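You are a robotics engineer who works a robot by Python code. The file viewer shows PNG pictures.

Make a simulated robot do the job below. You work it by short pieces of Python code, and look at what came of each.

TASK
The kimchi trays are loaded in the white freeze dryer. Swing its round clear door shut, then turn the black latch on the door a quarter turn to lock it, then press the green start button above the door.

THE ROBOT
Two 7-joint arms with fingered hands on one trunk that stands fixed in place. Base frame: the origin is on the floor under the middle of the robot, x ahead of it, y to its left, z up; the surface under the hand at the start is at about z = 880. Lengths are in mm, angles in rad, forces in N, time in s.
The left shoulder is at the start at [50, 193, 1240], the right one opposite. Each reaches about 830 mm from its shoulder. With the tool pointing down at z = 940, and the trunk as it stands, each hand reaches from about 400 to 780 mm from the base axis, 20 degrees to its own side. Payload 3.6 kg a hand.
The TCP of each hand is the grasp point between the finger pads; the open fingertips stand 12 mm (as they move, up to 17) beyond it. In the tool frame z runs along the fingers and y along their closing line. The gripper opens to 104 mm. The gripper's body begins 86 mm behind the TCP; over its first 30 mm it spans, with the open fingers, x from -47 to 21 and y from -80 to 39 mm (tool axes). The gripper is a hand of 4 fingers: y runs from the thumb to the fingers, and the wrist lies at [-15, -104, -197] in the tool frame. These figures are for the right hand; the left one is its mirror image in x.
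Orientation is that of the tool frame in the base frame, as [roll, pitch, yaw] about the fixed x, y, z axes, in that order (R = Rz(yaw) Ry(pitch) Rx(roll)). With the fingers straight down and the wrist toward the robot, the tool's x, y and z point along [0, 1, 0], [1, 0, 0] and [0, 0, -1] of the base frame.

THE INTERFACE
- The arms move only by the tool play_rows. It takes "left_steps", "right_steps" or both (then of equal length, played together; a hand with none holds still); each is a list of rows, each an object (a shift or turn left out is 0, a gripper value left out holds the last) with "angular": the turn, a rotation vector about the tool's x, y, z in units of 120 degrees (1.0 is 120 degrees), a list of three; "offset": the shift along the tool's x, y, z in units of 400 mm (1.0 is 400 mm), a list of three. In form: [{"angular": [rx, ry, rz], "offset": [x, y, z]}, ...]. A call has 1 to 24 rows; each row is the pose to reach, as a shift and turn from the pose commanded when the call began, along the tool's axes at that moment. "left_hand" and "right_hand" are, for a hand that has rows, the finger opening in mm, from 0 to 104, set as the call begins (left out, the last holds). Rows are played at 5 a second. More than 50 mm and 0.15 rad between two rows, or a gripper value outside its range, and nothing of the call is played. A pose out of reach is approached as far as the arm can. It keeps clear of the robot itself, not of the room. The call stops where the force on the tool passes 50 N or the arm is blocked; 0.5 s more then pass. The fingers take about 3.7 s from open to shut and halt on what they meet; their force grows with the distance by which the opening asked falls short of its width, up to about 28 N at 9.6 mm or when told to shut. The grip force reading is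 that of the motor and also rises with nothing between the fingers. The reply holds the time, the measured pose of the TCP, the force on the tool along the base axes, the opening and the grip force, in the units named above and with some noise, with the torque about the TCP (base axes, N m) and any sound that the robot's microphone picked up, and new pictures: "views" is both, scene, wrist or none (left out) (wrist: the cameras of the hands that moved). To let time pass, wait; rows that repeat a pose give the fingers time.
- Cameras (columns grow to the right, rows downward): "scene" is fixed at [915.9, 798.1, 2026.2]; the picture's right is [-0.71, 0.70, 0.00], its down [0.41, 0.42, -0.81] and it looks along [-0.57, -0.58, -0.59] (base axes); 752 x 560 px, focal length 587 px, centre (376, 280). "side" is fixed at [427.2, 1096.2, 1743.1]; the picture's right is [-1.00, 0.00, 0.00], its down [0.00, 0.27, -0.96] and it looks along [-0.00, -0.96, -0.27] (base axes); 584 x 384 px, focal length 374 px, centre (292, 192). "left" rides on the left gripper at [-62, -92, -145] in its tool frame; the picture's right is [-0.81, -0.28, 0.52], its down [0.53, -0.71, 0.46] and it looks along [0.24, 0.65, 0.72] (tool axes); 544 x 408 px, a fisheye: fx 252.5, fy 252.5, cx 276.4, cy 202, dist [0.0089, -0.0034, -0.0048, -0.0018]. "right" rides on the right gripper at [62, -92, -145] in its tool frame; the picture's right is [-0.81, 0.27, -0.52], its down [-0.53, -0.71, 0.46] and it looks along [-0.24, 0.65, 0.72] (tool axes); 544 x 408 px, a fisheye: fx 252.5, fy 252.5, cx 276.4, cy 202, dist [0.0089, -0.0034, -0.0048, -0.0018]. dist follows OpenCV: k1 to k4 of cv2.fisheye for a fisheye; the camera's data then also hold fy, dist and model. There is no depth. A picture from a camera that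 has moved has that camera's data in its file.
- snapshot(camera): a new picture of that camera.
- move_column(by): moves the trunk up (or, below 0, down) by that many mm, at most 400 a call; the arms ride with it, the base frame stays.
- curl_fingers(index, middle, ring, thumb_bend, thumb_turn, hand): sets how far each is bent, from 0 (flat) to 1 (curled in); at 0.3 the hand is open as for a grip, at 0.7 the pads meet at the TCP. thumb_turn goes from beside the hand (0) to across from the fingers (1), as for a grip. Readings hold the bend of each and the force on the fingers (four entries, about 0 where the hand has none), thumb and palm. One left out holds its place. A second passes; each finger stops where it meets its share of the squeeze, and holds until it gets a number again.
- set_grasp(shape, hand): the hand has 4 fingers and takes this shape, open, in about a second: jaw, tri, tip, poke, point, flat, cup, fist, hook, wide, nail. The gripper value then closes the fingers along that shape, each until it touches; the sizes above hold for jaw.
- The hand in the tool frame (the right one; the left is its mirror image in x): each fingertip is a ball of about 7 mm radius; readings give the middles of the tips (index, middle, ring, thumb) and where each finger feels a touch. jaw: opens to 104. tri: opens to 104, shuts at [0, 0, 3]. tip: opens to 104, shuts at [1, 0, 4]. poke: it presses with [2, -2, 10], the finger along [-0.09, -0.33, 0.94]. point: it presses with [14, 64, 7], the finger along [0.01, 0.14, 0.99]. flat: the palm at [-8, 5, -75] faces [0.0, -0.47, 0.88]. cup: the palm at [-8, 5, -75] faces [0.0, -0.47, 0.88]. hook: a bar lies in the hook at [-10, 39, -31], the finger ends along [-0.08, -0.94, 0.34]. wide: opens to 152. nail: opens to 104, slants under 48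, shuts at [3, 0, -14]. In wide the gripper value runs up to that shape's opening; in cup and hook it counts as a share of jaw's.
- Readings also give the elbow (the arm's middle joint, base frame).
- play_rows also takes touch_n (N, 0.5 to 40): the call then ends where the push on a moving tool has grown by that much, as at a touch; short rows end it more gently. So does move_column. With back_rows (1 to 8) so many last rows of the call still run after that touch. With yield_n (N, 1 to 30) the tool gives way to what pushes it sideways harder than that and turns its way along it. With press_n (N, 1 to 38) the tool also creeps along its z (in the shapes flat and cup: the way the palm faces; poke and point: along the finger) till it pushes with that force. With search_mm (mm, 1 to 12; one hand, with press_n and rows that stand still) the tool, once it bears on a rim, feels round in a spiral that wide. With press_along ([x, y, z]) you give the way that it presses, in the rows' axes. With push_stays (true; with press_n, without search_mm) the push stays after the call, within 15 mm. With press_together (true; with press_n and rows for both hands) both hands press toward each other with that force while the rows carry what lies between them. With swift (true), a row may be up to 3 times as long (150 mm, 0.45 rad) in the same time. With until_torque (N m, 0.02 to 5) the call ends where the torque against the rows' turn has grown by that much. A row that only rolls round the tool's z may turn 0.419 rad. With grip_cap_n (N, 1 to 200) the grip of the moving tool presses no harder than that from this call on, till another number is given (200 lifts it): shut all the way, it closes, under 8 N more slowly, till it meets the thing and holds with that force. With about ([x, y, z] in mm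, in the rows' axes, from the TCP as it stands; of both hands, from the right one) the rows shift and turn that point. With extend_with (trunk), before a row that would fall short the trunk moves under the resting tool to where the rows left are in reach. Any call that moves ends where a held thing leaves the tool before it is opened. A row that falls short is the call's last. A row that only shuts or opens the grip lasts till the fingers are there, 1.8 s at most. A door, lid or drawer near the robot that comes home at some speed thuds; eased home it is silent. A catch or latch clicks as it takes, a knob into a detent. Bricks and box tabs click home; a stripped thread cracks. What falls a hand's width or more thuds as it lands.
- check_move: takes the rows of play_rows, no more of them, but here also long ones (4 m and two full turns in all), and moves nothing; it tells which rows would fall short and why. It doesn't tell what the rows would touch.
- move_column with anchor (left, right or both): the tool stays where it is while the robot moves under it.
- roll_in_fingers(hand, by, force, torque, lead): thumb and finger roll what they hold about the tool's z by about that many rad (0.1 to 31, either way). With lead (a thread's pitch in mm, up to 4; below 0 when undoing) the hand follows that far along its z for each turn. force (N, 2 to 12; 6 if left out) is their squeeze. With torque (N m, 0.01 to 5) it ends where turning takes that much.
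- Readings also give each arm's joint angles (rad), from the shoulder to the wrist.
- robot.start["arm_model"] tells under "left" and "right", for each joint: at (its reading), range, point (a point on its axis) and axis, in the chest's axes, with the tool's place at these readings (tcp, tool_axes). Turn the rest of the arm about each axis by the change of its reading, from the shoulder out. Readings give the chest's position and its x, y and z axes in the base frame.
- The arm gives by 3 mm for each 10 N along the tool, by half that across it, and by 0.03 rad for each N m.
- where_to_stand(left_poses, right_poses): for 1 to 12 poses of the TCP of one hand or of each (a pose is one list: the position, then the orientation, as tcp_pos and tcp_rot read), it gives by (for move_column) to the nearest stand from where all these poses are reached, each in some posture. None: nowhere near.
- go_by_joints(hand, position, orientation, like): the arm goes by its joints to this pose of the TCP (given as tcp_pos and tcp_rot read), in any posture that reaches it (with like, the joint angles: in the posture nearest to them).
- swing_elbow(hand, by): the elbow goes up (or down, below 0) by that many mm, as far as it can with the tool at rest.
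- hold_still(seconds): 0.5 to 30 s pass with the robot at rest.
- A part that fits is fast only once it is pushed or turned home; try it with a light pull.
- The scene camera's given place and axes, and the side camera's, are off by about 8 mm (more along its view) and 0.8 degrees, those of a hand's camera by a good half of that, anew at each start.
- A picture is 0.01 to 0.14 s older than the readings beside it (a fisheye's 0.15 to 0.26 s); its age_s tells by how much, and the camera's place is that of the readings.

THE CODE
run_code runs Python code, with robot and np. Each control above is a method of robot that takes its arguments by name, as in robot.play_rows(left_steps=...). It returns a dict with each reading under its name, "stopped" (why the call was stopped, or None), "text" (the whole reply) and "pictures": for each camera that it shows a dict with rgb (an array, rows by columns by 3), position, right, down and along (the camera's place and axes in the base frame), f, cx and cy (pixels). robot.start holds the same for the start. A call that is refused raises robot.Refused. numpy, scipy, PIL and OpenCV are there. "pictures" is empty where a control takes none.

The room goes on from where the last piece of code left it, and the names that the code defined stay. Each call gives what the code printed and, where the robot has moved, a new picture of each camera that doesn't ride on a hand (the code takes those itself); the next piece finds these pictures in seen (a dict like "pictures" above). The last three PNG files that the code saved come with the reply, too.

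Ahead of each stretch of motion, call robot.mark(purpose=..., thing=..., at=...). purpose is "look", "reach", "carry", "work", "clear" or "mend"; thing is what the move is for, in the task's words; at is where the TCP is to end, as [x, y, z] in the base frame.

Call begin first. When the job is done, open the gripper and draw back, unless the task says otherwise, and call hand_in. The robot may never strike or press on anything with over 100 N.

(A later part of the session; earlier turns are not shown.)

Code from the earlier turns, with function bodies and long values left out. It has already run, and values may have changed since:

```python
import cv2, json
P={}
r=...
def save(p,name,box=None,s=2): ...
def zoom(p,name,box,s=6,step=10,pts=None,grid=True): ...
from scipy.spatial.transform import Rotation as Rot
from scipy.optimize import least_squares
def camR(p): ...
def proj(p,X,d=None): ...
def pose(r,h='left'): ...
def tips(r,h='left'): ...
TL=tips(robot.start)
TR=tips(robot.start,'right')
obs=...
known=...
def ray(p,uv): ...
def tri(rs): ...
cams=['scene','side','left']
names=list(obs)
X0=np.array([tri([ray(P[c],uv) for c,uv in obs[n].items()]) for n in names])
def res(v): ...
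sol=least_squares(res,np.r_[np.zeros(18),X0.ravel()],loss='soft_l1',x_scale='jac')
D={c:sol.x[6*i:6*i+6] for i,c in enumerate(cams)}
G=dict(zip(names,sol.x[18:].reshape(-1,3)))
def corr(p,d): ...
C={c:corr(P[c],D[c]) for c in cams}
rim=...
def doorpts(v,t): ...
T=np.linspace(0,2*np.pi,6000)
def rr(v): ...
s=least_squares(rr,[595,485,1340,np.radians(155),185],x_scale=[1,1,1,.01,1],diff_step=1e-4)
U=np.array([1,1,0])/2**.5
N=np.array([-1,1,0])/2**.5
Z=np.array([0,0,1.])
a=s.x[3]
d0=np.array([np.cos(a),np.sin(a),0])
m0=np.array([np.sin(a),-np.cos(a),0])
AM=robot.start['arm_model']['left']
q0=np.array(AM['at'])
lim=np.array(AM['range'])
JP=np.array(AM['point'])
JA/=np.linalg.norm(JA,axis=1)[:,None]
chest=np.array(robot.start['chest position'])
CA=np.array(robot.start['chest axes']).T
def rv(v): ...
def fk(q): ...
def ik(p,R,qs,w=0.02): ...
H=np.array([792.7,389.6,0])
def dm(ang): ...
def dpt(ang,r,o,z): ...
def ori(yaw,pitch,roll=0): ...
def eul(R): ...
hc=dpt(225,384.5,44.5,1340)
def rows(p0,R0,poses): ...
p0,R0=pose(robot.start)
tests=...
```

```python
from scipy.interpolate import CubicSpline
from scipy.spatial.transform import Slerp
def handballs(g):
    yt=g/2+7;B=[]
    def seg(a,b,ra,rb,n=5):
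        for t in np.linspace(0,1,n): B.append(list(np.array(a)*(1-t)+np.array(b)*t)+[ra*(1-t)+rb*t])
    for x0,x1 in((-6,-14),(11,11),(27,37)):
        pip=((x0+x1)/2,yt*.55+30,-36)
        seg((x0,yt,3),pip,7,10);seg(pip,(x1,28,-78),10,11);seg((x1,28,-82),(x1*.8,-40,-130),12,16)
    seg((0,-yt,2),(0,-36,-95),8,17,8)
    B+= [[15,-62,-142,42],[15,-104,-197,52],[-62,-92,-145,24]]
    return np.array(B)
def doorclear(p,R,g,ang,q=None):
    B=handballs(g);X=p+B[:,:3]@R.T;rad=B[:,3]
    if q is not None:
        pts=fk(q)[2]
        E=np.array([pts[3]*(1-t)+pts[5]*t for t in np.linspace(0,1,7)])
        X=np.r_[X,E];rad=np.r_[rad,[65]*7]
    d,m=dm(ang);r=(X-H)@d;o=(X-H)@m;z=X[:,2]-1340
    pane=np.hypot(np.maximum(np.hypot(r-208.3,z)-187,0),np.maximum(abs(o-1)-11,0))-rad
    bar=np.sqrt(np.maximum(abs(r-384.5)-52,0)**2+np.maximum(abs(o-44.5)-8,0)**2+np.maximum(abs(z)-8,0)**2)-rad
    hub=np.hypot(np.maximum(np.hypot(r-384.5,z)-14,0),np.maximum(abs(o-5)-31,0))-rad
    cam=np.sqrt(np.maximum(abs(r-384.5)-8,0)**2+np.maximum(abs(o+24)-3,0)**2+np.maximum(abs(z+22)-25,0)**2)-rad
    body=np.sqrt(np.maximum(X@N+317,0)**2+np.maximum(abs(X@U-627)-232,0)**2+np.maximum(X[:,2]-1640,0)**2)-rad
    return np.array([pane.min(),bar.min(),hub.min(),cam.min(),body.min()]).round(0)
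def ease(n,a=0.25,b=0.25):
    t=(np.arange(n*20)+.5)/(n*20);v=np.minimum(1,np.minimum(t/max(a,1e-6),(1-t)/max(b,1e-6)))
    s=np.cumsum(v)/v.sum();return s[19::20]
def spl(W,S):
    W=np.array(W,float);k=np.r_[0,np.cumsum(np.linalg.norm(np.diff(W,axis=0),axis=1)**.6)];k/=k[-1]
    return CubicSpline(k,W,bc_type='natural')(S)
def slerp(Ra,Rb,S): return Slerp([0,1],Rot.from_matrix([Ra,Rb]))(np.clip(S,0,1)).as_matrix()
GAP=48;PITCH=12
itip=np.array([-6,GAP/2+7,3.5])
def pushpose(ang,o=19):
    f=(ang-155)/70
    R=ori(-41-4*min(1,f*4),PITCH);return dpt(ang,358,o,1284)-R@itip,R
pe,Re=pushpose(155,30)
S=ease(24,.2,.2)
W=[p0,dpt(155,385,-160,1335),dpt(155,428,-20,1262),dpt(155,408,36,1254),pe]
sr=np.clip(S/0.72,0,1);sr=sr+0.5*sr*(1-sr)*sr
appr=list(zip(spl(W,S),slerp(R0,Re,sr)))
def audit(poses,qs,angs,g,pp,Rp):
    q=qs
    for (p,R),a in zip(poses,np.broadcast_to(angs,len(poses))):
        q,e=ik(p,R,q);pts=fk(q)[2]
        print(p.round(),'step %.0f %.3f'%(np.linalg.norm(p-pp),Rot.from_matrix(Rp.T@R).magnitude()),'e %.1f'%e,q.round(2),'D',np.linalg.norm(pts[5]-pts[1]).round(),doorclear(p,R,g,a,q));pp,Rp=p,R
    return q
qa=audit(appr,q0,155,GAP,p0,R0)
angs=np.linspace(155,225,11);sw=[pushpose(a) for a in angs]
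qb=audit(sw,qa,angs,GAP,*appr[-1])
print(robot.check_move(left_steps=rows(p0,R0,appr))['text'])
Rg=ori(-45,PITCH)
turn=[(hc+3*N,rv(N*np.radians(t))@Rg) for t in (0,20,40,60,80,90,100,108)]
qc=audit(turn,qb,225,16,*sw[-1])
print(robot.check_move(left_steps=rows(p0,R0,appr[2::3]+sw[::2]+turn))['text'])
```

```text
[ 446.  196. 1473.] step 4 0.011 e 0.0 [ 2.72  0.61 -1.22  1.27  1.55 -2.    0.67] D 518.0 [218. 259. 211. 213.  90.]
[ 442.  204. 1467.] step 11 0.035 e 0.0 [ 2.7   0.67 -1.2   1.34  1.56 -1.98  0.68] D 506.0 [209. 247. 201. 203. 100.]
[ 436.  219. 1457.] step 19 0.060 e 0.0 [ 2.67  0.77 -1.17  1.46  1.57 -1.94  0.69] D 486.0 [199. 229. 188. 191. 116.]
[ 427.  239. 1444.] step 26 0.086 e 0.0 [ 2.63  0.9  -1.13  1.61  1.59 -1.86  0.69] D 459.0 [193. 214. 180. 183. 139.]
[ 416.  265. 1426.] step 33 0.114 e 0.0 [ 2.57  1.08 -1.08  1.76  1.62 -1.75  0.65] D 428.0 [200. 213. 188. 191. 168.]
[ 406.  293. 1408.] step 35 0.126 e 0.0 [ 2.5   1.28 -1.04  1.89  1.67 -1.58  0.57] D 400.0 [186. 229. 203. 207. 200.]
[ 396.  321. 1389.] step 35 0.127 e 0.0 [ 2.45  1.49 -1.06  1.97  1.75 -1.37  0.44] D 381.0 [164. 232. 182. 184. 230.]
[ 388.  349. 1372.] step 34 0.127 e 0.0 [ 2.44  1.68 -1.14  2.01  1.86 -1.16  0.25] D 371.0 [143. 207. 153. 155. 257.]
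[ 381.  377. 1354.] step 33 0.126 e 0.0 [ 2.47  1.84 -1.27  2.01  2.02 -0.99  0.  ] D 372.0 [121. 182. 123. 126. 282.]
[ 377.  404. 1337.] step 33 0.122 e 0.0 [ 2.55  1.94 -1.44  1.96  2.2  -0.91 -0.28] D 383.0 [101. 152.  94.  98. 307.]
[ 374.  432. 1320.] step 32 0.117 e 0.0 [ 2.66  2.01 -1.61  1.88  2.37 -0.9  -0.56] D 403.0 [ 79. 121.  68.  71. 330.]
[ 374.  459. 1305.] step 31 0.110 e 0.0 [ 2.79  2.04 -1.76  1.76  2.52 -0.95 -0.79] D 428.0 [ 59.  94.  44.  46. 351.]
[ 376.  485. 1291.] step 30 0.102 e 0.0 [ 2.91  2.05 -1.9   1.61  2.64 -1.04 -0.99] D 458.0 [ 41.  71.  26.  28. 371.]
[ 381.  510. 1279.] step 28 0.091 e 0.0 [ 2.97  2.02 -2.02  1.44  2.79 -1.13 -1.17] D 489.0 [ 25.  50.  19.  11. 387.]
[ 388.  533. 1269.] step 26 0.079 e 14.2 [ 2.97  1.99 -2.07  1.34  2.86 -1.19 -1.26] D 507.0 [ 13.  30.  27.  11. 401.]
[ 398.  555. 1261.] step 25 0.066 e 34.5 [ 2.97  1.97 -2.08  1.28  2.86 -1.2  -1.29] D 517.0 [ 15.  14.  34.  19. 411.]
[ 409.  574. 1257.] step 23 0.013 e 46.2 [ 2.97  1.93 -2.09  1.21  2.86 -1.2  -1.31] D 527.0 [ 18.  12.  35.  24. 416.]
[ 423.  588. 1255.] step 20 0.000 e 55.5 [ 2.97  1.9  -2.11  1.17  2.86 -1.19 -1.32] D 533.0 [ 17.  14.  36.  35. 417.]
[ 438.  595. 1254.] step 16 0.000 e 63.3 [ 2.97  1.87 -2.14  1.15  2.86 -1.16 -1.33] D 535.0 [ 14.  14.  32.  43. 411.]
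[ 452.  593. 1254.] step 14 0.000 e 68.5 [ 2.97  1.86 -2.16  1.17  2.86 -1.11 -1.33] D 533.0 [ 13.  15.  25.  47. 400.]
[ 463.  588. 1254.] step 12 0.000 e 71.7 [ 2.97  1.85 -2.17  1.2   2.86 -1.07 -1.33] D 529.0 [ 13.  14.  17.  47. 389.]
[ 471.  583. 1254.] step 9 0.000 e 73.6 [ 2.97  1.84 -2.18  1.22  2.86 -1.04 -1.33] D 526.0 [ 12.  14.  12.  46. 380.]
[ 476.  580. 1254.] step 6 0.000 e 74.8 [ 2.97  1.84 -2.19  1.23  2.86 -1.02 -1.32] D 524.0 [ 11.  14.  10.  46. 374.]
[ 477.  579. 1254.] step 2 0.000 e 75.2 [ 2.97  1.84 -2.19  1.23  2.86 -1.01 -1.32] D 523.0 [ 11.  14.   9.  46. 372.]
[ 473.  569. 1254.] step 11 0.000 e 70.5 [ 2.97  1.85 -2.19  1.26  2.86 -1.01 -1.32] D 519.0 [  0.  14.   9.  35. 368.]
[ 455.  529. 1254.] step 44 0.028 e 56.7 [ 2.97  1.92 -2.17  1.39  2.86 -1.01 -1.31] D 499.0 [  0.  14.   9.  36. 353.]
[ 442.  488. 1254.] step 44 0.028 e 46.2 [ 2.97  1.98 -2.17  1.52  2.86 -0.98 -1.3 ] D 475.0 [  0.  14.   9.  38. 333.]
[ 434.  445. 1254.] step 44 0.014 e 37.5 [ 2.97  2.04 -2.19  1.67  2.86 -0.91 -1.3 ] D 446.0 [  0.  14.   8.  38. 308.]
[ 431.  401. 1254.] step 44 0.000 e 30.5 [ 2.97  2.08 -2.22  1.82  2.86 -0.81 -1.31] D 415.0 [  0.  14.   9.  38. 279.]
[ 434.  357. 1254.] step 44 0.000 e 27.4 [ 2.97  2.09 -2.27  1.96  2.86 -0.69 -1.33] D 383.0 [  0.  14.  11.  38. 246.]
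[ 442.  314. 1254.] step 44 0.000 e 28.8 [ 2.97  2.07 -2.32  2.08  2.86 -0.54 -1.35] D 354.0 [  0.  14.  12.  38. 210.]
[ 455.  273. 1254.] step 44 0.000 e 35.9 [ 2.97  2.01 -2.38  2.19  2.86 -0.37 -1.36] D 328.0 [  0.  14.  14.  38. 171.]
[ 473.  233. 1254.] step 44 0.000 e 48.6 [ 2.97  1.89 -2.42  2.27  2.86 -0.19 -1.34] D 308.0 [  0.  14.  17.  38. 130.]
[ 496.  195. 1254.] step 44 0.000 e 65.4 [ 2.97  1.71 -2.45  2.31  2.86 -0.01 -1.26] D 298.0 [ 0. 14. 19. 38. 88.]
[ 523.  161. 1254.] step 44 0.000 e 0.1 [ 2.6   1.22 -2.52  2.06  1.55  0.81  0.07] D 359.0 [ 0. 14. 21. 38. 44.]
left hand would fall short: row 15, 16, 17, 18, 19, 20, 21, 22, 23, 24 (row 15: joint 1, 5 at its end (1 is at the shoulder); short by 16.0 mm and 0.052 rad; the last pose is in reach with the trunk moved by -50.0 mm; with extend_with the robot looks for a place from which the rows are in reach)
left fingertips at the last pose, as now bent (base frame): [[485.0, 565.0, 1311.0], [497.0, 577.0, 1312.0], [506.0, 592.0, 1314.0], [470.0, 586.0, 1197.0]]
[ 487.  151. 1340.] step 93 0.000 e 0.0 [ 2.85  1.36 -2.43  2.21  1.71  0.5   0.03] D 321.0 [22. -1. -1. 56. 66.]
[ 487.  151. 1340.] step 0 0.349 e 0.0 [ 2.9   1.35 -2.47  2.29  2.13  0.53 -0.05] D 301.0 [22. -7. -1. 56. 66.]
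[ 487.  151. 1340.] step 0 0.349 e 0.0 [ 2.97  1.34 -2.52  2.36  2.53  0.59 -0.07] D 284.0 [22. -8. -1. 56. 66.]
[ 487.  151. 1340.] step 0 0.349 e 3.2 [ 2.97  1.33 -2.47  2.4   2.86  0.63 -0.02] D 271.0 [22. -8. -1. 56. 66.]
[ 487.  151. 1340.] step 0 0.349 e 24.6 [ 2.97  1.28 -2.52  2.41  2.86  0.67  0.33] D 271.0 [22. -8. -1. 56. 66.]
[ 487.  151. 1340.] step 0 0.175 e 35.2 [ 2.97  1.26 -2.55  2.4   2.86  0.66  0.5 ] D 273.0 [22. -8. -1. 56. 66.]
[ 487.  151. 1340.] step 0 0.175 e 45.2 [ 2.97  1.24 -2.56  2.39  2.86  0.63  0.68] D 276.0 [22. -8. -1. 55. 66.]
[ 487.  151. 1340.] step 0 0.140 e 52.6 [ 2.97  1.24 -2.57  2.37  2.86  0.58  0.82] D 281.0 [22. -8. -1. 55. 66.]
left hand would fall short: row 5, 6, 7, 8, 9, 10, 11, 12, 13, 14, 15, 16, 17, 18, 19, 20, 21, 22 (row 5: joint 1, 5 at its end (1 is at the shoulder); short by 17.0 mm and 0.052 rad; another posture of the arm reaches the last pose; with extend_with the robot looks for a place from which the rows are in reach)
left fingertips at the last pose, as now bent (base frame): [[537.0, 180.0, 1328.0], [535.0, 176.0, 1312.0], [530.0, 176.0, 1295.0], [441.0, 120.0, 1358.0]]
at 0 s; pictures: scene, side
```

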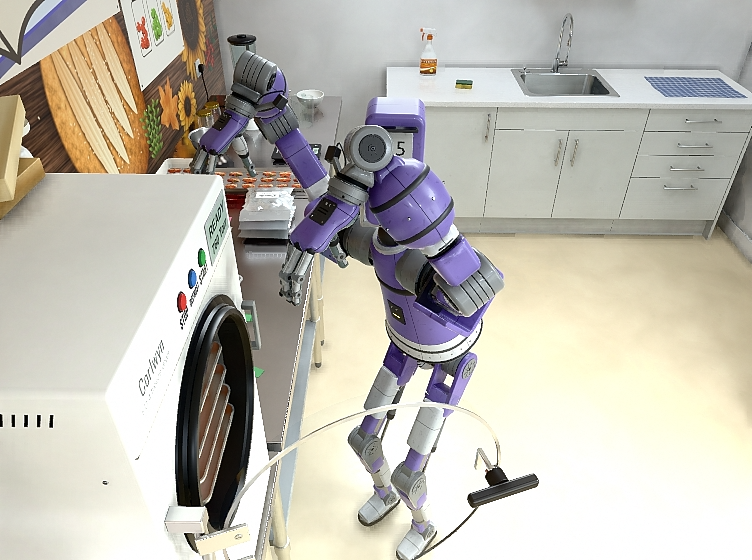

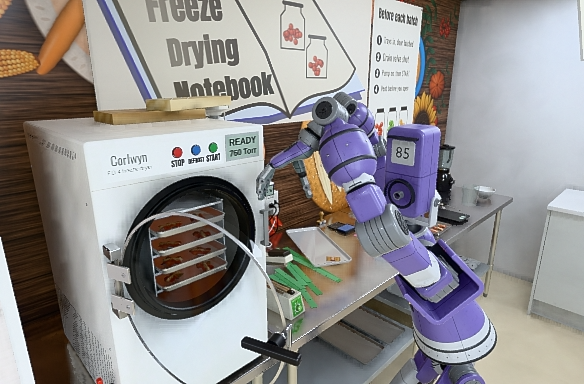

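```python
pw=dpt(155,452,-40,1262);Rw=ori(-36,PITCH+2)
def follow(poses,q,sub=2):
    out=[];pp,Rp,_=fk(q);u,_,vt=np.linalg.svd(Rp);Rp=u@vt
    for p,R in poses:
        n=max(sub,int(np.linalg.norm(p-pp)/25),int(Rot.from_matrix(Rp.T@R).magnitude()/.1))
        for t in np.arange(1,n+1)/n:
            q,e=ik(pp*(1-t)+p*t,slerp(Rp,R,[t])[0],q)
        out.append((q,e));pp,Rp=p,R
    return out
btn=[(hc+60*N,turn[-2][1]),(G['green']+40*N,ori(-35,0,-80)),(G['green']+5*N,ori(-35,0,-80))]
for seed in ([0.6,0.8,0.9,1.2,1.5,-1,-.5],[1.0,0.9,0.6,1.2,1.6,-1.2,-.8],[1.4,1.1,0.2,1.1,1.8,-1.3,-1],[1.8,1.4,-.3,1.1,2.1,-1.3,-1]):
    qw,e=ik(pw,Rw,np.array(seed))
    print('posture',qw.round(2),'e',round(e,1),'elbow',fk(qw)[2][3].round())
    for t in np.linspace(0,1,11):
        q=q0*(1-t)+qw*t;p,R,_=fk(q);dd=(pw-p0)/np.linalg.norm(pw-p0)
        print('   ',p.round(),'off line %.0f'%np.linalg.norm(np.cross(p-p0,dd)),doorclear(p,R,104,155,q))
    o=follow([(pe,Re)]+sw+turn+btn,qw)
    for i in (0,6,11,12,15,17,18,19,20,21,22): print('  f',i,o[i][0].round(2),round(o[i][1],1),fk(o[i][0])[2][3].round())
```

```text
posture [ 0.75  0.82  1.14  1.3   2.04 -1.62 -0.86] e 0.0 elbow [ 135.  440. 1066.]
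    [ 447.  193. 1475.] off line 0 [220. 263. 214. 216.  76.]
    [ 457.  180. 1451.] off line 29 [191. 233. 180. 181.  53.]
    [ 465.  181. 1432.] off line 48 [170. 210. 154. 154.  47.]
    [ 472.  195. 1414.] off line 60 [134. 192. 131. 131.  55.]
    [ 479.  222. 1396.] off line 68 [ 71. 154.  92.  95.  68.]
    [ 482.  261. 1375.] off line 75 [13. 98. 41. 43. 95.]
    [ 481.  310. 1352.] off line 79 [-33.  29. -18. -16. 136.]
    [ 471.  366. 1325.] off line 77 [-15. -22. -20. -21. 191.]
    [ 449.  426. 1299.] off line 65 [  1.  23. -13. -14. 260.]
    [ 414.  487. 1277.] off line 40 [  4.  32. -10.  -9. 338.]
    [ 366.  544. 1262.] off line 0 [ 29.  40.  29.  31. 418.]
  f 0 [ 1.57  1.05  0.53  0.22  1.82 -1.79 -1.43] 2.2 [ 193.  471. 1212.]
  f 6 [ 0.83  0.39  0.9   1.84  1.88 -1.44 -0.69] 0.0 [192. 333. 997.]
  f 11 [ 0.86  0.02  0.44  2.06  1.43 -1.15 -0.71] 0.0 [223. 212. 979.]
  f 12 [ 1.03  0.09  0.4   2.21  1.26 -1.2  -0.35] 0.0 [ 264.  231. 1014.]
  f 15 [ 1.12 -0.17  0.42  2.41  0.64 -1.55  0.73] 0.0 [ 283.  152. 1033.]
  f 17 [ 1.26 -0.26  0.43  2.43  0.4  -1.87  1.16] 0.0 [ 305.  124. 1070.]
  f 18 [ 1.31 -0.29  0.44  2.42  0.33 -1.97  1.29] 0.0 [ 312.  116. 1085.]
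  f 19 [ 1.3  -0.18  0.37  2.41  0.39 -2.01  1.54] 0.0 [ 315.  147. 1079.]
  f 20 [ 1.25  0.04  0.47  2.5   0.69 -2.01  1.6 ] 0.0 [ 308.  220. 1063.]
  f 21 [ 1.93  0.18 -0.05  1.62  0.15 -1.5   1.48] 0.0 [ 358.  248. 1267.]
  f 22 [ 1.94  0.14 -0.09  1.54  0.1  -1.43  1.52] 0.0 [ 360.  233. 1270.]
posture [ 0.82  0.8   1.16  1.3   1.98 -1.67 -0.84] e 0.0 elbow [ 147.  436. 1068.]
    [ 447.  193. 1475.] off line 0 [220. 263. 214. 216.  76.]
    [ 456.  180. 1454.] off line 26 [192. 234. 181. 182.  54.]
    [ 463.  181. 1437.] off line 43 [171. 212. 155. 156.  49.]
    [ 470.  196. 1421.] off line 53 [139. 194. 134. 134.  58.]
    [ 476.  223. 1404.] off line 60 [ 78. 159.  97. 100.  72.]
    [ 479.  262. 1385.] off line 67 [ 18. 106.  47.  50.  98.]
    [ 478.  311. 1361.] off line 72 [-27.  39. -11.  -7. 139.]
    [ 469.  366. 1334.] off line 71 [-12. -19. -19. -16. 193.]
    [ 448.  426. 1306.] off line 61 [  2.  20. -12. -13. 260.]
    [ 414.  487. 1281.] off line 38 [  4.  31. -10.  -8. 338.]
    [ 366.  544. 1262.] off line 0 [ 29.  40.  29.  31. 418.]
  f 0 [ 1.58  1.04  0.59  0.22  1.76 -1.8  -1.43] 2.2 [ 193.  471. 1213.]
  f 6 [ 0.88  0.35  0.93  1.84  1.84 -1.51 -0.67] 0.0 [ 206.  322. 1000.]
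  f 11 [ 0.9  -0.04  0.49  2.06  1.39 -1.23 -0.72] 0.0 [231. 193. 984.]
  f 12 [ 1.07  0.02  0.44  2.21  1.24 -1.28 -0.37] 0.0 [ 272.  210. 1019.]
  f 15 [ 1.15 -0.24  0.46  2.41  0.62 -1.6   0.67] 0.0 [ 287.  133. 1043.]
  f 17 [ 1.29 -0.32  0.47  2.43  0.36 -1.89  1.09] 0.0 [ 306.  106. 1080.]
  f 18 [ 1.34 -0.35  0.48  2.42  0.28 -1.99  1.22] 0.0 [ 312.   99. 1095.]
  f 19 [ 1.3  -0.18  0.37  2.41  0.39 -2.01  1.54] 0.0 [ 315.  147. 1079.]
  f 20 [ 1.25  0.04  0.47  2.5   0.69 -2.01  1.6 ] 0.0 [ 308.  220. 1063.]
  f 21 [ 1.93  0.18 -0.05  1.62  0.15 -1.5   1.48] 0.0 [ 358.  248. 1267.]
  f 22 [ 1.94  0.14 -0.09  1.54  0.1  -1.43  1.52] 0.0 [ 360.  233. 1270.]
posture [ 0.82  0.8   1.16  1.3   1.98 -1.67 -0.84] e 0.0 elbow [ 148.  436. 1068.]
    [ 447.  193. 1475.] off line 0 [220. 263. 214. 216.  76.]
    [ 456.  180. 1454.] off line 26 [192. 234. 181. 182.  54.]
    [ 463.  181. 1437.] off line 42 [171. 212. 156. 156.  49.]
    [ 469.  196. 1422.] off line 52 [139. 194. 134. 134.  58.]
    [ 475.  223. 1405.] off line 60 [ 79. 159.  98. 100.  72.]
    [ 479.  262. 1385.] off line 66 [ 19. 107.  47.  51.  98.]
    [ 478.  311. 1362.] off line 71 [-27.  40. -10.  -6. 139.]
    [ 468.  366. 1335.] off line 70 [-11. -19. -19. -16. 193.]
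    [ 448.  426. 1307.] off line 61 [  3.  20. -12. -13. 260.]
    [ 414.  487. 1281.] off line 38 [  4.  31. -10.  -8. 338.]
    [ 366.  544. 1262.] off line 0 [ 29.  39.  29.  31. 418.]
  f 0 [ 1.58  1.04  0.59  0.22  1.75 -1.8  -1.43] 2.2 [ 193.  471. 1213.]
  f 6 [ 0.88  0.35  0.93  1.84  1.83 -1.51 -0.67] 0.0 [ 207.  322. 1001.]
  f 11 [ 0.9  -0.05  0.49  2.06  1.39 -1.23 -0.72] 0.0 [232. 192. 984.]
  f 12 [ 1.07  0.01  0.44  2.21  1.23 -1.29 -0.37] 0.0 [ 273.  209. 1019.]
  f 15 [ 1.16 -0.24  0.46  2.41  0.62 -1.6   0.66] 0.0 [ 287.  131. 1043.]
  f 17 [ 1.29 -0.33  0.47  2.43  0.35 -1.9   1.08] 0.0 [ 306.  105. 1081.]
  f 18 [ 1.35 -0.35  0.48  2.42  0.28 -2.    1.21] 0.0 [ 312.   98. 1096.]
  f 19 [ 1.3  -0.18  0.37  2.41  0.39 -2.01  1.54] 0.0 [ 315.  147. 1079.]
  f 20 [ 1.25  0.04  0.47  2.5   0.69 -2.01  1.6 ] 0.0 [ 308.  220. 1063.]
  f 21 [ 1.93  0.18 -0.05  1.62  0.15 -1.5   1.48] 0.0 [ 358.  248. 1267.]
  f 22 [ 1.94  0.14 -0.09  1.54  0.1  -1.43  1.52] 0.0 [ 360.  233. 1270.]
posture [ 0.77  0.82  1.14  1.3   2.02 -1.64 -0.86] e 0.1 elbow [ 139.  439. 1067.]
    [ 447.  193. 1475.] off line 0 [220. 263. 214. 216.  76.]
    [ 457.  180. 1452.] off line 28 [192. 233. 180. 181.  53.]
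    [ 465.  181. 1433.] off line 46 [170. 211. 154. 155.  48.]
    [ 472.  195. 1416.] off line 58 [136. 192. 132. 132.  56.]
    [ 478.  222. 1399.] off line 66 [ 73. 156.  94.  96.  69.]
    [ 482.  261. 1378.] off line 72 [ 14. 100.  43.  45.  96.]
    [ 480.  310. 1355.] off line 77 [-31.  32. -16. -13. 137.]
    [ 470.  366. 1328.] off line 75 [-14. -21. -20. -20. 192.]
    [ 449.  426. 1301.] off line 64 [  2.  22. -13. -14. 260.]
    [ 414.  487. 1278.] off line 39 [  4.  32. -10.  -9. 338.]
    [ 366.  544. 1262.] off line 0 [ 29.  39.  29.  31. 418.]
  f 0 [ 1.57  1.05  0.55  0.22  1.8  -1.79 -1.43] 2.2 [ 193.  471. 1212.]
  f 6 [ 0.84  0.38  0.91  1.84  1.87 -1.46 -0.68] 0.0 [196. 329. 998.]
  f 11 [ 0.87 -0.    0.45  2.06  1.42 -1.18 -0.71] 0.0 [226. 206. 980.]
  f 12 [ 1.04  0.06  0.41  2.21  1.25 -1.23 -0.35] 0.0 [ 267.  224. 1015.]
  f 15 [ 1.13 -0.19  0.43  2.41  0.63 -1.57  0.71] 0.0 [ 284.  146. 1036.]
  f 17 [ 1.27 -0.28  0.44  2.43  0.39 -1.88  1.14] 0.0 [ 305.  118. 1073.]
  f 18 [ 1.32 -0.31  0.45  2.42  0.32 -1.98  1.26] 0.0 [ 312.  111. 1088.]
  f 19 [ 1.3  -0.18  0.37  2.41  0.39 -2.01  1.54] 0.0 [ 315.  147. 1079.]
  f 20 [ 1.25  0.04  0.47  2.5   0.69 -2.01  1.6 ] 0.0 [ 308.  220. 1063.]
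  f 21 [ 1.93  0.18 -0.05  1.62  0.15 -1.5   1.48] 0.0 [ 358.  248. 1267.]
  f 22 [ 1.94  0.14 -0.09  1.54  0.1  -1.43  1.52] 0.0 [ 360.  233. 1270.]
at 0 s; pictures: none, as the robot has not moved
```

```python
def pushpose(ang,o=19):
    f=np.clip((ang-155)/22,0,1);f=f*f*(3-2*f)
    R=ori(-35.5-9.5*f,PITCH);return dpt(ang,360,o,1284)-R@itip,R
pe,Re=pushpose(155,26)
sw=[pushpose(a) for a in angs]
def ik_el(p,R,qs,ez):
    def f(q):
        a,b,pts=fk(q);return np.r_[(a-p)/100,Rot.from_matrix(R.T@b).as_rotvec()*2,(pts[3,2]-ez)/1000]
    s=least_squares(f,np.clip(qs,lim[:,0]+1e-3,lim[:,1]-1e-3),bounds=(lim[:,0],lim[:,1]))
    return s.x,np.linalg.norm(s.fun[:6])*100
for pw,Rw,ez in [(np.array([365,405,1325.]),ori(-26,28),1160),(np.array([365,405,1325.]),ori(-26,28),1210),(np.array([345,430,1300.]),ori(-30,20),1170)]:
    qw,e=ik_el(pw,Rw,np.array([1.3,1.2,0,2,1.8,-1,0]),ez)
    print('posture',qw.round(2),'e',round(e,1),'elbow',fk(qw)[2][3].round())
    for t in np.linspace(0,1,9):
        q=q0*(1-t)+qw*t;p,R,_=fk(q);dd=(pw-p0)/np.linalg.norm(pw-p0)
        print('   ',p.round(),'off line %.0f'%np.linalg.norm(np.cross(p-p0,dd)),doorclear(p,R,104,155,q))
    o=follow([(dpt(155,430,-10,1256),Re),(pe,Re)]+sw+turn+btn,qw)[1:]
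    for i in (0,6,11,12,15,17,18,19,20,21,22): print('  f',i,o[i][0].round(2),round(o[i][1],1),fk(o[i][0])[2][3].round())
```

```text
posture [-0.59  1.02  1.57  2.08  2.46 -0.65 -0.72] e 0.0 elbow [ -63.  474. 1160.]
    [ 447.  193. 1475.] off line 0 [220. 263. 214. 216.  76.]
    [ 479.  151. 1401.] off line 91 [167. 208. 151. 152.  16.]
    [ 489.  148. 1350.] off line 137 [137. 185. 122. 121.  11.]
    [ 490.  184. 1314.] off line 152 [ 71. 123.  69.  70.  36.]
    [ 479.  249. 1283.] off line 147 [26. 75. 12.  9. 97.]
    [ 452.  324. 1263.] off line 122 [ 49.  81.  56.  37. 181.]
    [ 412.  384. 1264.] off line 80 [ 69. 119.  57.  52. 263.]
    [ 378.  414. 1289.] off line 32 [ 82. 121.  66.  66. 309.]
    [ 365.  405. 1325.] off line 0 [115. 159. 106. 109. 308.]
  f 0 [ 0.9   1.18  0.19  0.73  2.75 -1.4  -1.43] 0.1 [ 133.  484. 1157.]
  f 6 [ 0.2   0.9   0.68  1.85  2.67 -0.85 -1.22] 0.0 [  44.  450. 1060.]
  f 11 [ 0.73  0.91 -0.16  2.07  2.45 -0.21 -1.24] 0.0 [ 147.  437. 1068.]
  f 12 [ 0.99  1.21 -0.33  2.21  2.58  0.02 -1.06] 0.0 [ 142.  482. 1160.]
  f 15 [ 2.97  1.33 -2.47  2.4   2.86  0.63 -0.02] 3.2 [ 118.  492. 1308.]
  f 17 [ 2.97  1.26 -2.55  2.4   2.86  0.66  0.5 ] 35.2 [ 128.  485. 1322.]
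  f 18 [ 2.97  1.24 -2.56  2.39  2.86  0.63  0.68] 45.2 [ 131.  484. 1326.]
  f 19 [ 2.97  1.24 -2.57  2.37  2.86  0.58  0.82] 52.6 [ 131.  483. 1327.]
  f 20 [ 2.97  1.54 -2.54  2.48  2.86  0.57  0.46] 61.6 [  86.  504. 1251.]
  f 21 [ 2.97  0.85 -2.3   1.53  2.86  0.31  0.62] 88.5 [ 181.  414. 1419.]
  f 22 [ 2.97  0.71 -2.37  1.4   2.86  0.26  0.75] 82.8 [ 197.  381. 1443.]
posture [-0.96  1.    1.75  2.08  2.84 -0.55 -1.04] e 0.0 elbow [ -91.  471. 1210.]
    [ 447.  193. 1475.] off line 0 [220. 263. 214. 216.  76.]
    [ 477.  144. 1389.] off line 103 [164. 206. 148. 148.  11.]
    [ 481.  142. 1334.] off line 152 [123. 178. 116. 115.   9.]
    [ 478.  186. 1294.] off line 162 [ 55. 103.  55.  57.  44.]
    [ 461.  263. 1262.] off line 150 [ 15.  83.  32.   8. 121.]
    [ 425.  345. 1244.] off line 116 [ 75. 114.  93.  70. 219.]
    [ 383.  406. 1255.] off line 64 [ 71. 116.  63.  54. 304.]
    [ 358.  427. 1290.] off line 17 [ 84. 122.  68.  68. 335.]
    [ 365.  405. 1325.] off line 0 [115. 159. 106. 109. 308.]
  f 0 [ 0.9   1.18  0.19  0.73  2.75 -1.4  -1.43] 0.1 [ 133.  484. 1157.]
  f 6 [ 0.2   0.9   0.68  1.85  2.67 -0.85 -1.22] 0.0 [  44.  450. 1060.]
  f 11 [ 0.73  0.91 -0.16  2.07  2.45 -0.21 -1.24] 0.0 [ 147.  437. 1068.]
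  f 12 [ 0.99  1.21 -0.33  2.21  2.58  0.02 -1.06] 0.0 [ 142.  482. 1160.]
  f 15 [ 2.97  1.33 -2.47  2.4   2.86  0.63 -0.02] 3.2 [ 118.  492. 1308.]
  f 17 [ 2.97  1.26 -2.55  2.4   2.86  0.66  0.5 ] 35.2 [ 128.  485. 1322.]
  f 18 [ 2.97  1.24 -2.56  2.39  2.86  0.63  0.68] 45.2 [ 131.  484. 1326.]
  f 19 [ 2.97  1.24 -2.57  2.37  2.86  0.58  0.82] 52.6 [ 131.  483. 1327.]
  f 20 [ 2.97  1.54 -2.54  2.48  2.86  0.57  0.46] 61.6 [  86.  504. 1251.]
  f 21 [ 2.97  0.85 -2.3   1.53  2.86  0.31  0.62] 88.5 [ 181.  414. 1419.]
  f 22 [ 2.97  0.71 -2.37  1.4   2.86  0.26  0.75] 82.8 [ 197.  381. 1443.]
posture [-0.6   0.93  1.44  1.98  2.86 -0.74 -1.18] e 0.5 elbow [ -82.  460. 1143.]
    [ 447.  193. 1475.] off line 0 [220. 263. 214. 216.  76.]
    [ 472.  146. 1394.] off line 97 [169. 210. 152. 153.  14.]
    [ 474.  135. 1341.] off line 147 [141. 189. 126. 125.   7.]
    [ 470.  164. 1304.] off line 162 [ 75. 129.  80.  81.  31.]
    [ 460.  224. 1274.] off line 155 [27. 84. 29. 16. 90.]
    [ 435.  299. 1251.] off line 132 [ 40. 101.  71.  43. 174.]
    [ 398.  369. 1246.] off line 91 [ 82. 140.  80.  68. 264.]
    [ 362.  416. 1265.] off line 41 [ 90. 124.  74.  74. 330.]
    [ 345.  430. 1300.] off line 0 [106. 142.  92.  93. 346.]
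  f 0 [ 0.9   1.18  0.19  0.73  2.75 -1.4  -1.43] 0.1 [ 133.  484. 1157.]
  f 6 [ 0.2   0.9   0.68  1.85  2.67 -0.85 -1.22] 0.0 [  44.  450. 1060.]
  f 11 [ 0.73  0.91 -0.16  2.07  2.45 -0.21 -1.24] 0.0 [ 147.  437. 1068.]
  f 12 [ 0.99  1.21 -0.33  2.21  2.58  0.02 -1.06] 0.0 [ 142.  482. 1160.]
  f 15 [ 2.97  1.33 -2.47  2.4   2.86  0.63 -0.02] 3.2 [ 118.  492. 1308.]
  f 17 [ 2.97  1.26 -2.55  2.4   2.86  0.66  0.5 ] 35.2 [ 128.  485. 1322.]
  f 18 [ 2.97  1.24 -2.56  2.39  2.86  0.63  0.68] 45.2 [ 131.  484. 1326.]
  f 19 [ 2.97  1.24 -2.57  2.37  2.86  0.58  0.82] 52.6 [ 131.  483. 1327.]
  f 20 [ 2.97  1.54 -2.54  2.48  2.86  0.57  0.46] 61.6 [  86.  504. 1251.]
  f 21 [ 2.97  0.85 -2.3   1.53  2.86  0.31  0.62] 88.5 [ 181.  414. 1419.]
  f 22 [ 2.97  0.71 -2.37  1.4   2.86  0.26  0.75] 82.8 [ 197.  381. 1443.]
at 0 s; pictures: none, as the robot has not moved
```

```python
def ik_j(p,R,qs,j,val):
    def f(q):
        a,b,pts=fk(q);return np.r_[(a-p)/100,Rot.from_matrix(R.T@b).as_rotvec()*2,(q[j]-val)*.1]
    s=least_squares(f,np.clip(qs,lim[:,0]+1e-3,lim[:,1]-1e-3),bounds=(lim[:,0],lim[:,1]))
    return ik(p,R,s.x)
for pw,Rw,v in [(np.array([355,400,1335.]),ori(-24,28),.9),(np.array([355,400,1335.]),ori(-24,28),1.2),(np.array([345,430,1310.]),ori(-28,20),1.15)]:
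    qw,e=ik_j(pw,Rw,np.array([1.7,1.2,0,2,1.5,-1.4,0]),1,v)
    print('posture',qw.round(2),'e',round(e,1),'elbow',fk(qw)[2][3].round())
    for t in np.linspace(0,1,9):
        q=q0*(1-t)+qw*t;p,R,_=fk(q);dd=(pw-p0)/np.linalg.norm(pw-p0)
        print('   ',p.round(),'off line %.0f'%np.linalg.norm(np.cross(p-p0,dd)),doorclear(p,R,104,155,q))
    o=follow([(dpt(155,430,-10,1256),Re),(pe,Re)]+sw+turn+btn,qw)[1:]
    for i in (0,6,11,12,15,17,18,19,20,21,22): print('  f',i,o[i][0].round(2),round(o[i][1],1),fk(o[i][0])[2][3].round())
```

```text
posture [ 0.36  0.9   1.2   2.13  1.83 -1.16 -0.22] e 0.0 elbow [  61.  454. 1067.]
    [ 447.  193. 1475.] off line 0 [220. 263. 214. 216.  76.]
    [ 467.  161. 1432.] off line 57 [179. 220. 165. 166.  33.]
    [ 475.  153. 1402.] off line 88 [155. 196. 140. 139.  24.]
    [ 477.  171. 1381.] off line 98 [136. 182. 120. 120.  38.]
    [ 473.  211. 1363.] off line 98 [ 89. 149.  87.  87.  72.]
    [ 460.  265. 1345.] off line 89 [ 65. 109.  55.  57. 128.]
    [ 434.  322. 1331.] off line 71 [ 89. 106.  76.  79. 195.]
    [ 397.  371. 1326.] off line 40 [106. 149.  95.  97. 260.]
    [ 355.  400. 1335.] off line 0 [125. 173. 119. 121. 311.]
  f 0 [ 1.09  0.98  0.65  0.73  2.12 -1.55 -1.25] 0.0 [ 175.  462. 1136.]
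  f 6 [ 0.63  0.54  0.8   1.85  2.07 -1.22 -0.78] 0.0 [139. 370. 997.]
  f 11 [ 0.76  0.29  0.26  2.07  1.57 -0.84 -0.68] 0.0 [191. 289. 977.]
  f 12 [ 0.94  0.37  0.24  2.21  1.35 -0.89 -0.25] 0.0 [ 231.  313. 1013.]
  f 15 [ 1.03  0.08  0.29  2.41  0.7  -1.38  0.95] 0.0 [ 265.  225. 1013.]
  f 17 [ 1.17 -0.02  0.29  2.43  0.53 -1.74  1.41] 0.0 [ 295.  194. 1043.]
  f 18 [ 1.22 -0.06  0.3   2.42  0.5  -1.87  1.55] 0.0 [ 305.  184. 1056.]
  f 19 [ 1.26 -0.08  0.32  2.41  0.47 -1.96  1.65] 0.0 [ 312.  176. 1068.]
  f 20 [ 1.25  0.04  0.47  2.5   0.69 -2.01  1.6 ] 0.0 [ 308.  220. 1063.]
  f 21 [ 1.93  0.18 -0.05  1.62  0.15 -1.5   1.48] 0.0 [ 358.  248. 1267.]
  f 22 [ 1.94  0.14 -0.09  1.54  0.1  -1.43  1.52] 0.0 [ 360.  233. 1270.]
posture [-0.47  1.    1.57  2.13  2.27 -0.69 -0.52] e 0.0 elbow [ -57.  471. 1143.]
    [ 447.  193. 1475.] off line 0 [220. 263. 214. 216.  76.]
    [ 479.  152. 1406.] off line 86 [169. 210. 153. 153.  18.]
    [ 489.  148. 1360.] off line 130 [142. 188. 126. 125.  10.]
    [ 492.  183. 1327.] off line 145 [ 80. 137.  78.  79.  35.]
    [ 482.  246. 1298.] off line 143 [35. 81. 19. 18. 93.]
    [ 455.  319. 1277.] off line 124 [ 49.  78.  47.  36. 176.]
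    [ 415.  380. 1277.] off line 86 [ 73. 121.  58.  56. 258.]
    [ 376.  409. 1299.] off line 38 [ 87. 127.  72.  72. 307.]
    [ 355.  400. 1335.] off line 0 [125. 173. 119. 121. 311.]
  f 0 [ 0.91  1.17  0.22  0.73  2.73 -1.4  -1.42] 0.1 [ 134.  483. 1156.]
  f 6 [ 0.21  0.89  0.68  1.85  2.65 -0.86 -1.2 ] 0.0 [  46.  448. 1057.]
  f 11 [ 0.72  0.9  -0.15  2.07  2.41 -0.22 -1.2 ] 0.0 [ 147.  435. 1066.]
  f 12 [ 0.99  1.21 -0.33  2.21  2.54  0.02 -1.02] 0.0 [ 142.  482. 1161.]
  f 15 [ 2.97  1.33 -2.47  2.4   2.86  0.63 -0.02] 3.2 [ 118.  492. 1308.]
  f 17 [ 2.97  1.26 -2.55  2.4   2.86  0.66  0.5 ] 35.2 [ 128.  485. 1322.]
  f 18 [ 2.97  1.24 -2.56  2.39  2.86  0.63  0.68] 45.2 [ 131.  484. 1326.]
  f 19 [ 2.97  1.24 -2.57  2.37  2.86  0.58  0.82] 52.6 [ 131.  483. 1327.]
  f 20 [ 2.97  1.54 -2.54  2.48  2.86  0.57  0.46] 61.6 [  86.  504. 1251.]
  f 21 [ 2.97  0.85 -2.3   1.53  2.86  0.31  0.62] 88.5 [ 181.  414. 1419.]
  f 22 [ 2.97  0.71 -2.37  1.4   2.86  0.26  0.75] 82.8 [ 197.  381. 1443.]
posture [-0.64  0.92  1.49  2.01  2.86 -0.69 -1.16] e 0.0 elbow [ -86.  460. 1149.]
    [ 447.  193. 1475.] off line 0 [220. 263. 214. 216.  76.]
    [ 473.  144. 1394.] off line 98 [168. 210. 152. 152.  13.]
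    [ 475.  133. 1342.] off line 147 [141. 189. 126. 125.   6.]
    [ 471.  164. 1307.] off line 161 [ 75. 127.  78.  79.  31.]
    [ 460.  227. 1278.] off line 154 [27. 84. 29. 14. 93.]
    [ 434.  305. 1256.] off line 131 [ 46. 102.  75.  47. 180.]
    [ 396.  375. 1252.] off line 90 [ 80. 134.  75.  63. 272.]
    [ 360.  420. 1273.] off line 40 [ 88. 123.  73.  73. 335.]
    [ 345.  430. 1310.] off line 0 [107. 145.  94.  95. 346.]
  f 0 [ 0.9   1.18  0.19  0.73  2.75 -1.4  -1.43] 0.1 [ 133.  484. 1157.]
  f 6 [ 0.2   0.9   0.68  1.85  2.67 -0.85 -1.22] 0.0 [  44.  450. 1060.]
  f 11 [ 0.73  0.91 -0.16  2.07  2.45 -0.21 -1.24] 0.0 [ 147.  437. 1068.]
  f 12 [ 0.99  1.21 -0.33  2.21  2.58  0.02 -1.06] 0.0 [ 142.  482. 1160.]
  f 15 [ 2.97  1.33 -2.47  2.4   2.86  0.63 -0.02] 3.2 [ 118.  492. 1308.]
  f 17 [ 2.97  1.26 -2.55  2.4   2.86  0.66  0.5 ] 35.2 [ 128.  485. 1322.]
  f 18 [ 2.97  1.24 -2.56  2.39  2.86  0.63  0.68] 45.2 [ 131.  484. 1326.]
  f 19 [ 2.97  1.24 -2.57  2.37  2.86  0.58  0.82] 52.6 [ 131.  483. 1327.]
  f 20 [ 2.97  1.54 -2.54  2.48  2.86  0.57  0.46] 61.6 [  86.  504. 1251.]
  f 21 [ 2.97  0.85 -2.3   1.53  2.86  0.31  0.62] 88.5 [ 181.  414. 1419.]
  f 22 [ 2.97  0.71 -2.37  1.4   2.86  0.26  0.75] 82.8 [ 197.  381. 1443.]
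at 0 s; pictures: none, as the robot has not moved
```

```python
for pw,Rw,v in [(np.array([355,400,1335.]),ori(-24,28),1.1),(np.array([355,400,1335.]),ori(-24,28),1.5),(np.array([345,430,1310.]),ori(-28,20),1.2),(np.array([345,430,1310.]),ori(-28,20),1.6)]:
    qw,e=ik_j(pw,Rw,np.array([v,1.0,0.3,2,1.5,-1.4,0]),0,v)
    print('posture',qw.round(2),'e',round(e,1),'elbow',fk(qw)[2][3].round())
    for t in np.linspace(0,1,9):
        q=q0*(1-t)+qw*t;p,R,_=fk(q);dd=(pw-p0)/np.linalg.norm(pw-p0)
        print('   ',p.round(),'off line %.0f'%np.linalg.norm(np.cross(p-p0,dd)),doorclear(p,R,104,155,q))
    o=follow([(dpt(155,430,-10,1256),Re),(pe,Re)]+sw+turn+btn,qw)[1:]
    for i in (0,6,11,12,15,17,18,19,20,21,22): print('  f',i,o[i][0].round(2),round(o[i][1],1),fk(o[i][0])[2][3].round())
```

```text
posture [ 1.1   0.63  1.05  2.13  1.51 -1.78 -0.15] e 0.0 elbow [ 220.  398. 1074.]
    [ 447.  193. 1475.] off line 0 [220. 263. 214. 216.  76.]
    [ 446.  163. 1457.] off line 33 [193. 235. 182. 183.  49.]
    [ 441.  152. 1446.] off line 48 [173. 215. 157. 157.  47.]
    [ 435.  162. 1439.] off line 49 [159. 203. 144. 143.  60.]
    [ 430.  190. 1431.] off line 39 [152. 197. 137. 135.  86.]
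    [ 423.  233. 1416.] off line 26 [135. 177. 121. 121. 127.]
    [ 411.  287. 1395.] off line 17 [128. 157. 114. 117. 181.]
    [ 390.  344. 1366.] off line 12 [141. 165. 134. 136. 243.]
    [ 355.  400. 1335.] off line 0 [125. 173. 119. 121. 311.]
  f 0 [ 1.34  0.84  1.02  0.73  1.57 -1.77 -1.19] 0.0 [ 216.  442. 1146.]
  f 6 [ 1.1   0.22  1.08  1.85  1.66 -1.77 -0.62] 0.0 [ 261.  285. 1026.]
  f 11 [ 1.05 -0.28  0.71  2.07  1.25 -1.52 -0.79] 0.0 [ 262.  125. 1018.]
  f 12 [ 1.22 -0.24  0.63  2.21  1.12 -1.58 -0.49] 0.0 [ 298.  136. 1056.]
  f 15 [ 1.25 -0.4   0.58  2.41  0.54 -1.71  0.5 ] 0.0 [ 294.   86. 1074.]
  f 17 [ 1.33 -0.4   0.53  2.43  0.3  -1.92  1.  ] 0.0 [ 307.   85. 1095.]
  f 18 [ 1.37 -0.39  0.51  2.42  0.25 -2.01  1.16] 0.0 [ 312.   88. 1103.]
  f 19 [ 1.3  -0.18  0.37  2.41  0.39 -2.01  1.54] 0.0 [ 315.  147. 1079.]
  f 20 [ 1.25  0.04  0.47  2.5   0.69 -2.01  1.6 ] 0.0 [ 308.  220. 1063.]
  f 21 [ 1.93  0.18 -0.05  1.62  0.15 -1.5   1.48] 0.0 [ 358.  248. 1267.]
  f 22 [ 1.94  0.14 -0.09  1.54  0.1  -1.43  1.52] 0.0 [ 360.  233. 1270.]
posture [ 1.32  0.53  1.07  2.13  1.4  -2.01 -0.18] e 0.0 elbow [ 268.  372. 1103.]
    [ 447.  193. 1475.] off line 0 [220. 263. 214. 216.  76.]
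    [ 438.  163. 1465.] off line 29 [198. 241. 188. 189.  55.]
    [ 427.  153. 1461.] off line 43 [181. 223. 166. 166.  57.]
    [ 418.  163. 1459.] off line 45 [168. 212. 151. 151.  72.]
    [ 411.  191. 1453.] off line 36 [159. 207. 146. 142. 100.]
    [ 405.  233. 1440.] off line 22 [152. 194. 135. 136. 139.]
    [ 397.  285. 1415.] off line 9 [142. 173. 126. 127. 190.]
    [ 382.  343. 1380.] off line 5 [152. 171. 139. 138. 247.]
    [ 355.  400. 1335.] off line 0 [125. 173. 119. 121. 311.]
  f 0 [ 1.42  0.81  1.13  0.73  1.39 -1.84 -1.2 ] 0.0 [ 228.  437. 1155.]
  f 6 [ 1.26  0.14  1.2   1.85  1.53 -1.97 -0.61] 0.0 [ 296.  264. 1058.]
  f 11 [ 1.18 -0.4   0.86  2.07  1.15 -1.69 -0.86] 0.0 [ 279.   92. 1051.]
  f 12 [ 1.34 -0.38  0.77  2.21  1.03 -1.74 -0.59] 0.0 [ 309.   98. 1090.]
  f 15 [ 1.25 -0.4   0.58  2.41  0.54 -1.71  0.5 ] 0.0 [ 294.   86. 1074.]
  f 17 [ 1.33 -0.4   0.53  2.43  0.3  -1.92  1.  ] 0.0 [ 307.   85. 1095.]
  f 18 [ 1.37 -0.39  0.51  2.42  0.25 -2.01  1.16] 0.0 [ 312.   88. 1103.]
  f 19 [ 1.3  -0.18  0.37  2.41  0.39 -2.01  1.54] 0.0 [ 315.  147. 1079.]
  f 20 [ 1.25  0.04  0.47  2.5   0.69 -2.01  1.6 ] 0.0 [ 308.  220. 1063.]
  f 21 [ 1.93  0.18 -0.05  1.62  0.15 -1.5   1.48] 0.0 [ 358.  248. 1267.]
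  f 22 [ 1.94  0.14 -0.09  1.54  0.1  -1.43  1.52] 0.0 [ 360.  233. 1270.]
posture [ 1.2   0.5   1.23  2.01  1.55 -1.92 -0.33] e 0.0 elbow [ 250.  367. 1072.]
    [ 447.  193. 1475.] off line 0 [220. 263. 214. 216.  76.]
    [ 439.  160. 1465.] off line 31 [197. 240. 186. 187.  51.]
    [ 428.  149. 1462.] off line 45 [179. 222. 163. 164.  54.]
    [ 419.  162. 1459.] off line 44 [166. 211. 150. 150.  71.]
    [ 413.  195. 1452.] off line 32 [155. 202. 141. 140. 100.]
    [ 409.  244. 1435.] off line 15 [126. 171. 115. 115. 145.]
    [ 400.  305. 1405.] off line 6 [110. 134.  98. 101. 204.]
    [ 381.  369. 1362.] off line 10 [122. 139. 115. 118. 273.]
    [ 345.  430. 1310.] off line 0 [107. 145.  94.  95. 335.]
  f 0 [ 1.39  0.82  1.08  0.73  1.46 -1.81 -1.19] 0.0 [ 223.  439. 1151.]
  f 6 [ 1.19  0.17  1.15  1.85  1.58 -1.88 -0.61] 0.0 [ 281.  272. 1043.]
  f 11 [ 1.13 -0.36  0.8   2.07  1.19 -1.63 -0.83] 0.0 [ 273.  103. 1038.]
  f 12 [ 1.29 -0.33  0.72  2.21  1.07 -1.68 -0.55] 0.0 [ 305.  111. 1077.]
  f 15 [ 1.25 -0.4   0.58  2.41  0.54 -1.71  0.5 ] 0.0 [ 294.   86. 1074.]
  f 17 [ 1.33 -0.4   0.53  2.43  0.3  -1.92  1.  ] 0.0 [ 307.   85. 1095.]
  f 18 [ 1.37 -0.39  0.51  2.42  0.25 -2.01  1.16] 0.0 [ 312.   88. 1103.]
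  f 19 [ 1.3  -0.18  0.37  2.41  0.39 -2.01  1.54] 0.0 [ 315.  147. 1079.]
  f 20 [ 1.25  0.04  0.47  2.5   0.69 -2.01  1.6 ] 0.0 [ 308.  220. 1063.]
  f 21 [ 1.93  0.18 -0.05  1.62  0.15 -1.5   1.48] 0.0 [ 358.  248. 1267.]
  f 22 [ 1.94  0.14 -0.09  1.54  0.1  -1.43  1.52] 0.0 [ 360.  233. 1270.]
posture [ 1.28  0.48  1.25  2.01  1.51 -2.01 -0.33] e 0.0 elbow [ 267.  361. 1087.]
    [ 447.  193. 1475.] off line 0 [220. 263. 214. 216.  76.]
    [ 436.  160. 1469.] off line 30 [199. 242. 188. 189.  54.]
    [ 423.  151. 1468.] off line 44 [181. 225. 167. 167.  59.]
    [ 412.  165. 1467.] off line 45 [169. 214. 153. 153.  78.]
    [ 406.  198. 1461.] off line 36 [160. 205. 144. 144. 108.]
    [ 401.  248. 1444.] off line 23 [133. 177. 121. 122. 152.]
    [ 394.  307. 1413.] off line 16 [117. 141. 103. 106. 210.]
    [ 377.  370. 1367.] off line 13 [126. 144. 120. 123. 276.]
    [ 345.  430. 1310.] off line 0 [107. 145.  94.  95. 319.]
  f 0 [ 1.42  0.81  1.13  0.73  1.39 -1.83 -1.19] 0.0 [ 228.  437. 1154.]
  f 6 [ 1.26  0.14  1.2   1.85  1.53 -1.96 -0.61] 0.0 [ 295.  264. 1056.]
  f 11 [ 1.18 -0.4   0.86  2.07  1.15 -1.69 -0.86] 0.0 [ 279.   92. 1051.]
  f 12 [ 1.34 -0.38  0.77  2.21  1.03 -1.74 -0.59] 0.0 [ 309.   98. 1090.]
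  f 15 [ 1.25 -0.4   0.58  2.41  0.54 -1.71  0.5 ] 0.0 [ 294.   86. 1074.]
  f 17 [ 1.33 -0.4   0.53  2.43  0.3  -1.92  1.  ] 0.0 [ 307.   85. 1095.]
  f 18 [ 1.37 -0.39  0.51  2.42  0.25 -2.01  1.16] 0.0 [ 312.   88. 1103.]
  f 19 [ 1.3  -0.18  0.37  2.41  0.39 -2.01  1.54] 0.0 [ 315.  147. 1079.]
  f 20 [ 1.25  0.04  0.47  2.5   0.69 -2.01  1.6 ] 0.0 [ 308.  220. 1063.]
  f 21 [ 1.93  0.18 -0.05  1.62  0.15 -1.5   1.48] 0.0 [ 358.  248. 1267.]
  f 22 [ 1.94  0.14 -0.09  1.54  0.1  -1.43  1.52] 0.0 [ 360.  233. 1270.]
at 0 s; pictures: none, as the robot has not moved
```

```python
pw=np.array([330,432,1318.]);Rw=ori(-28,20)
qw,e=ik_j(pw,Rw,np.array([.75,.8,1.1,2,1.7,-1.5,-.3]),0,.72)
cl=np.array([doorclear(*fk(q0*(1-t)+qw*t)[:2],104,155,q0*(1-t)+qw*t) for t in np.linspace(0,1,21)]).min(0)
print(qw,e,cl)
assert cl.min()>=35
robot.mark(purpose='reach',thing='round clear door',at=[float(x) for x in pe])
r=robot.go_by_joints(hand='left',position=[float(x) for x in pw],orientation=[float(x) for x in eul(Rw)],like=[float(x) for x in qw])
print(r['text'])
cmd=(pw.copy(),Rw.copy())
L1=robot.snapshot(camera='left')['pictures']['left'];r1=r
save(L1,'left.png',s=2)
```

```text
[ 0.72   0.683  1.226  2.014  1.833 -1.49  -0.343] 2.650116204501811e-09 [67. 94. 60. 63. 33.]
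Traceback (most recent call last):
  File "code14", line 6, in <module>
    assert cl.min()>=35
           ^^^^^^^^^^^^
AssertionError
at 0 s; pictures: none, as the robot has not moved
```

```python
qw,e=ik_j(pw,Rw,np.array([.75,.8,1.1,2,1.7,-1.5,-.3]),0,.84)
cl=np.array([doorclear(*fk(q0*(1-t)+qw*t)[:2],104,155,q0*(1-t)+qw*t) for t in np.linspace(0,1,21)]).min(0)
print(qw,e,cl)
assert cl.min()>=35
robot.mark(purpose='reach',thing='round clear door',at=[float(x) for x in pe])
r=robot.go_by_joints(hand='left',position=[float(x) for x in pw],orientation=[float(x) for x in eul(Rw)],like=[float(x) for x in qw])
print(r['text'])
cmd=(pw.copy(),Rw.copy())
L1=robot.snapshot(camera='left')['pictures']['left'];r1=r
save(L1,'left.png',s=2)
```

```text
[ 0.84   0.649  1.223  2.014  1.772 -1.594 -0.318] 2.387828281157476e-13 [ 78. 103.  73.  75.  38.]
Traceback (most recent call last):
  File "code15", line 7, in <module>
    r=robot.go_by_joints(hand='left',position=[float(x) for x in pw],orientation=[float(x) for x in eul(Rw)],like=[float(x) for x in qw])
Refused: it found no way there; nothing moved
at 0 s; pictures: scene, side
```

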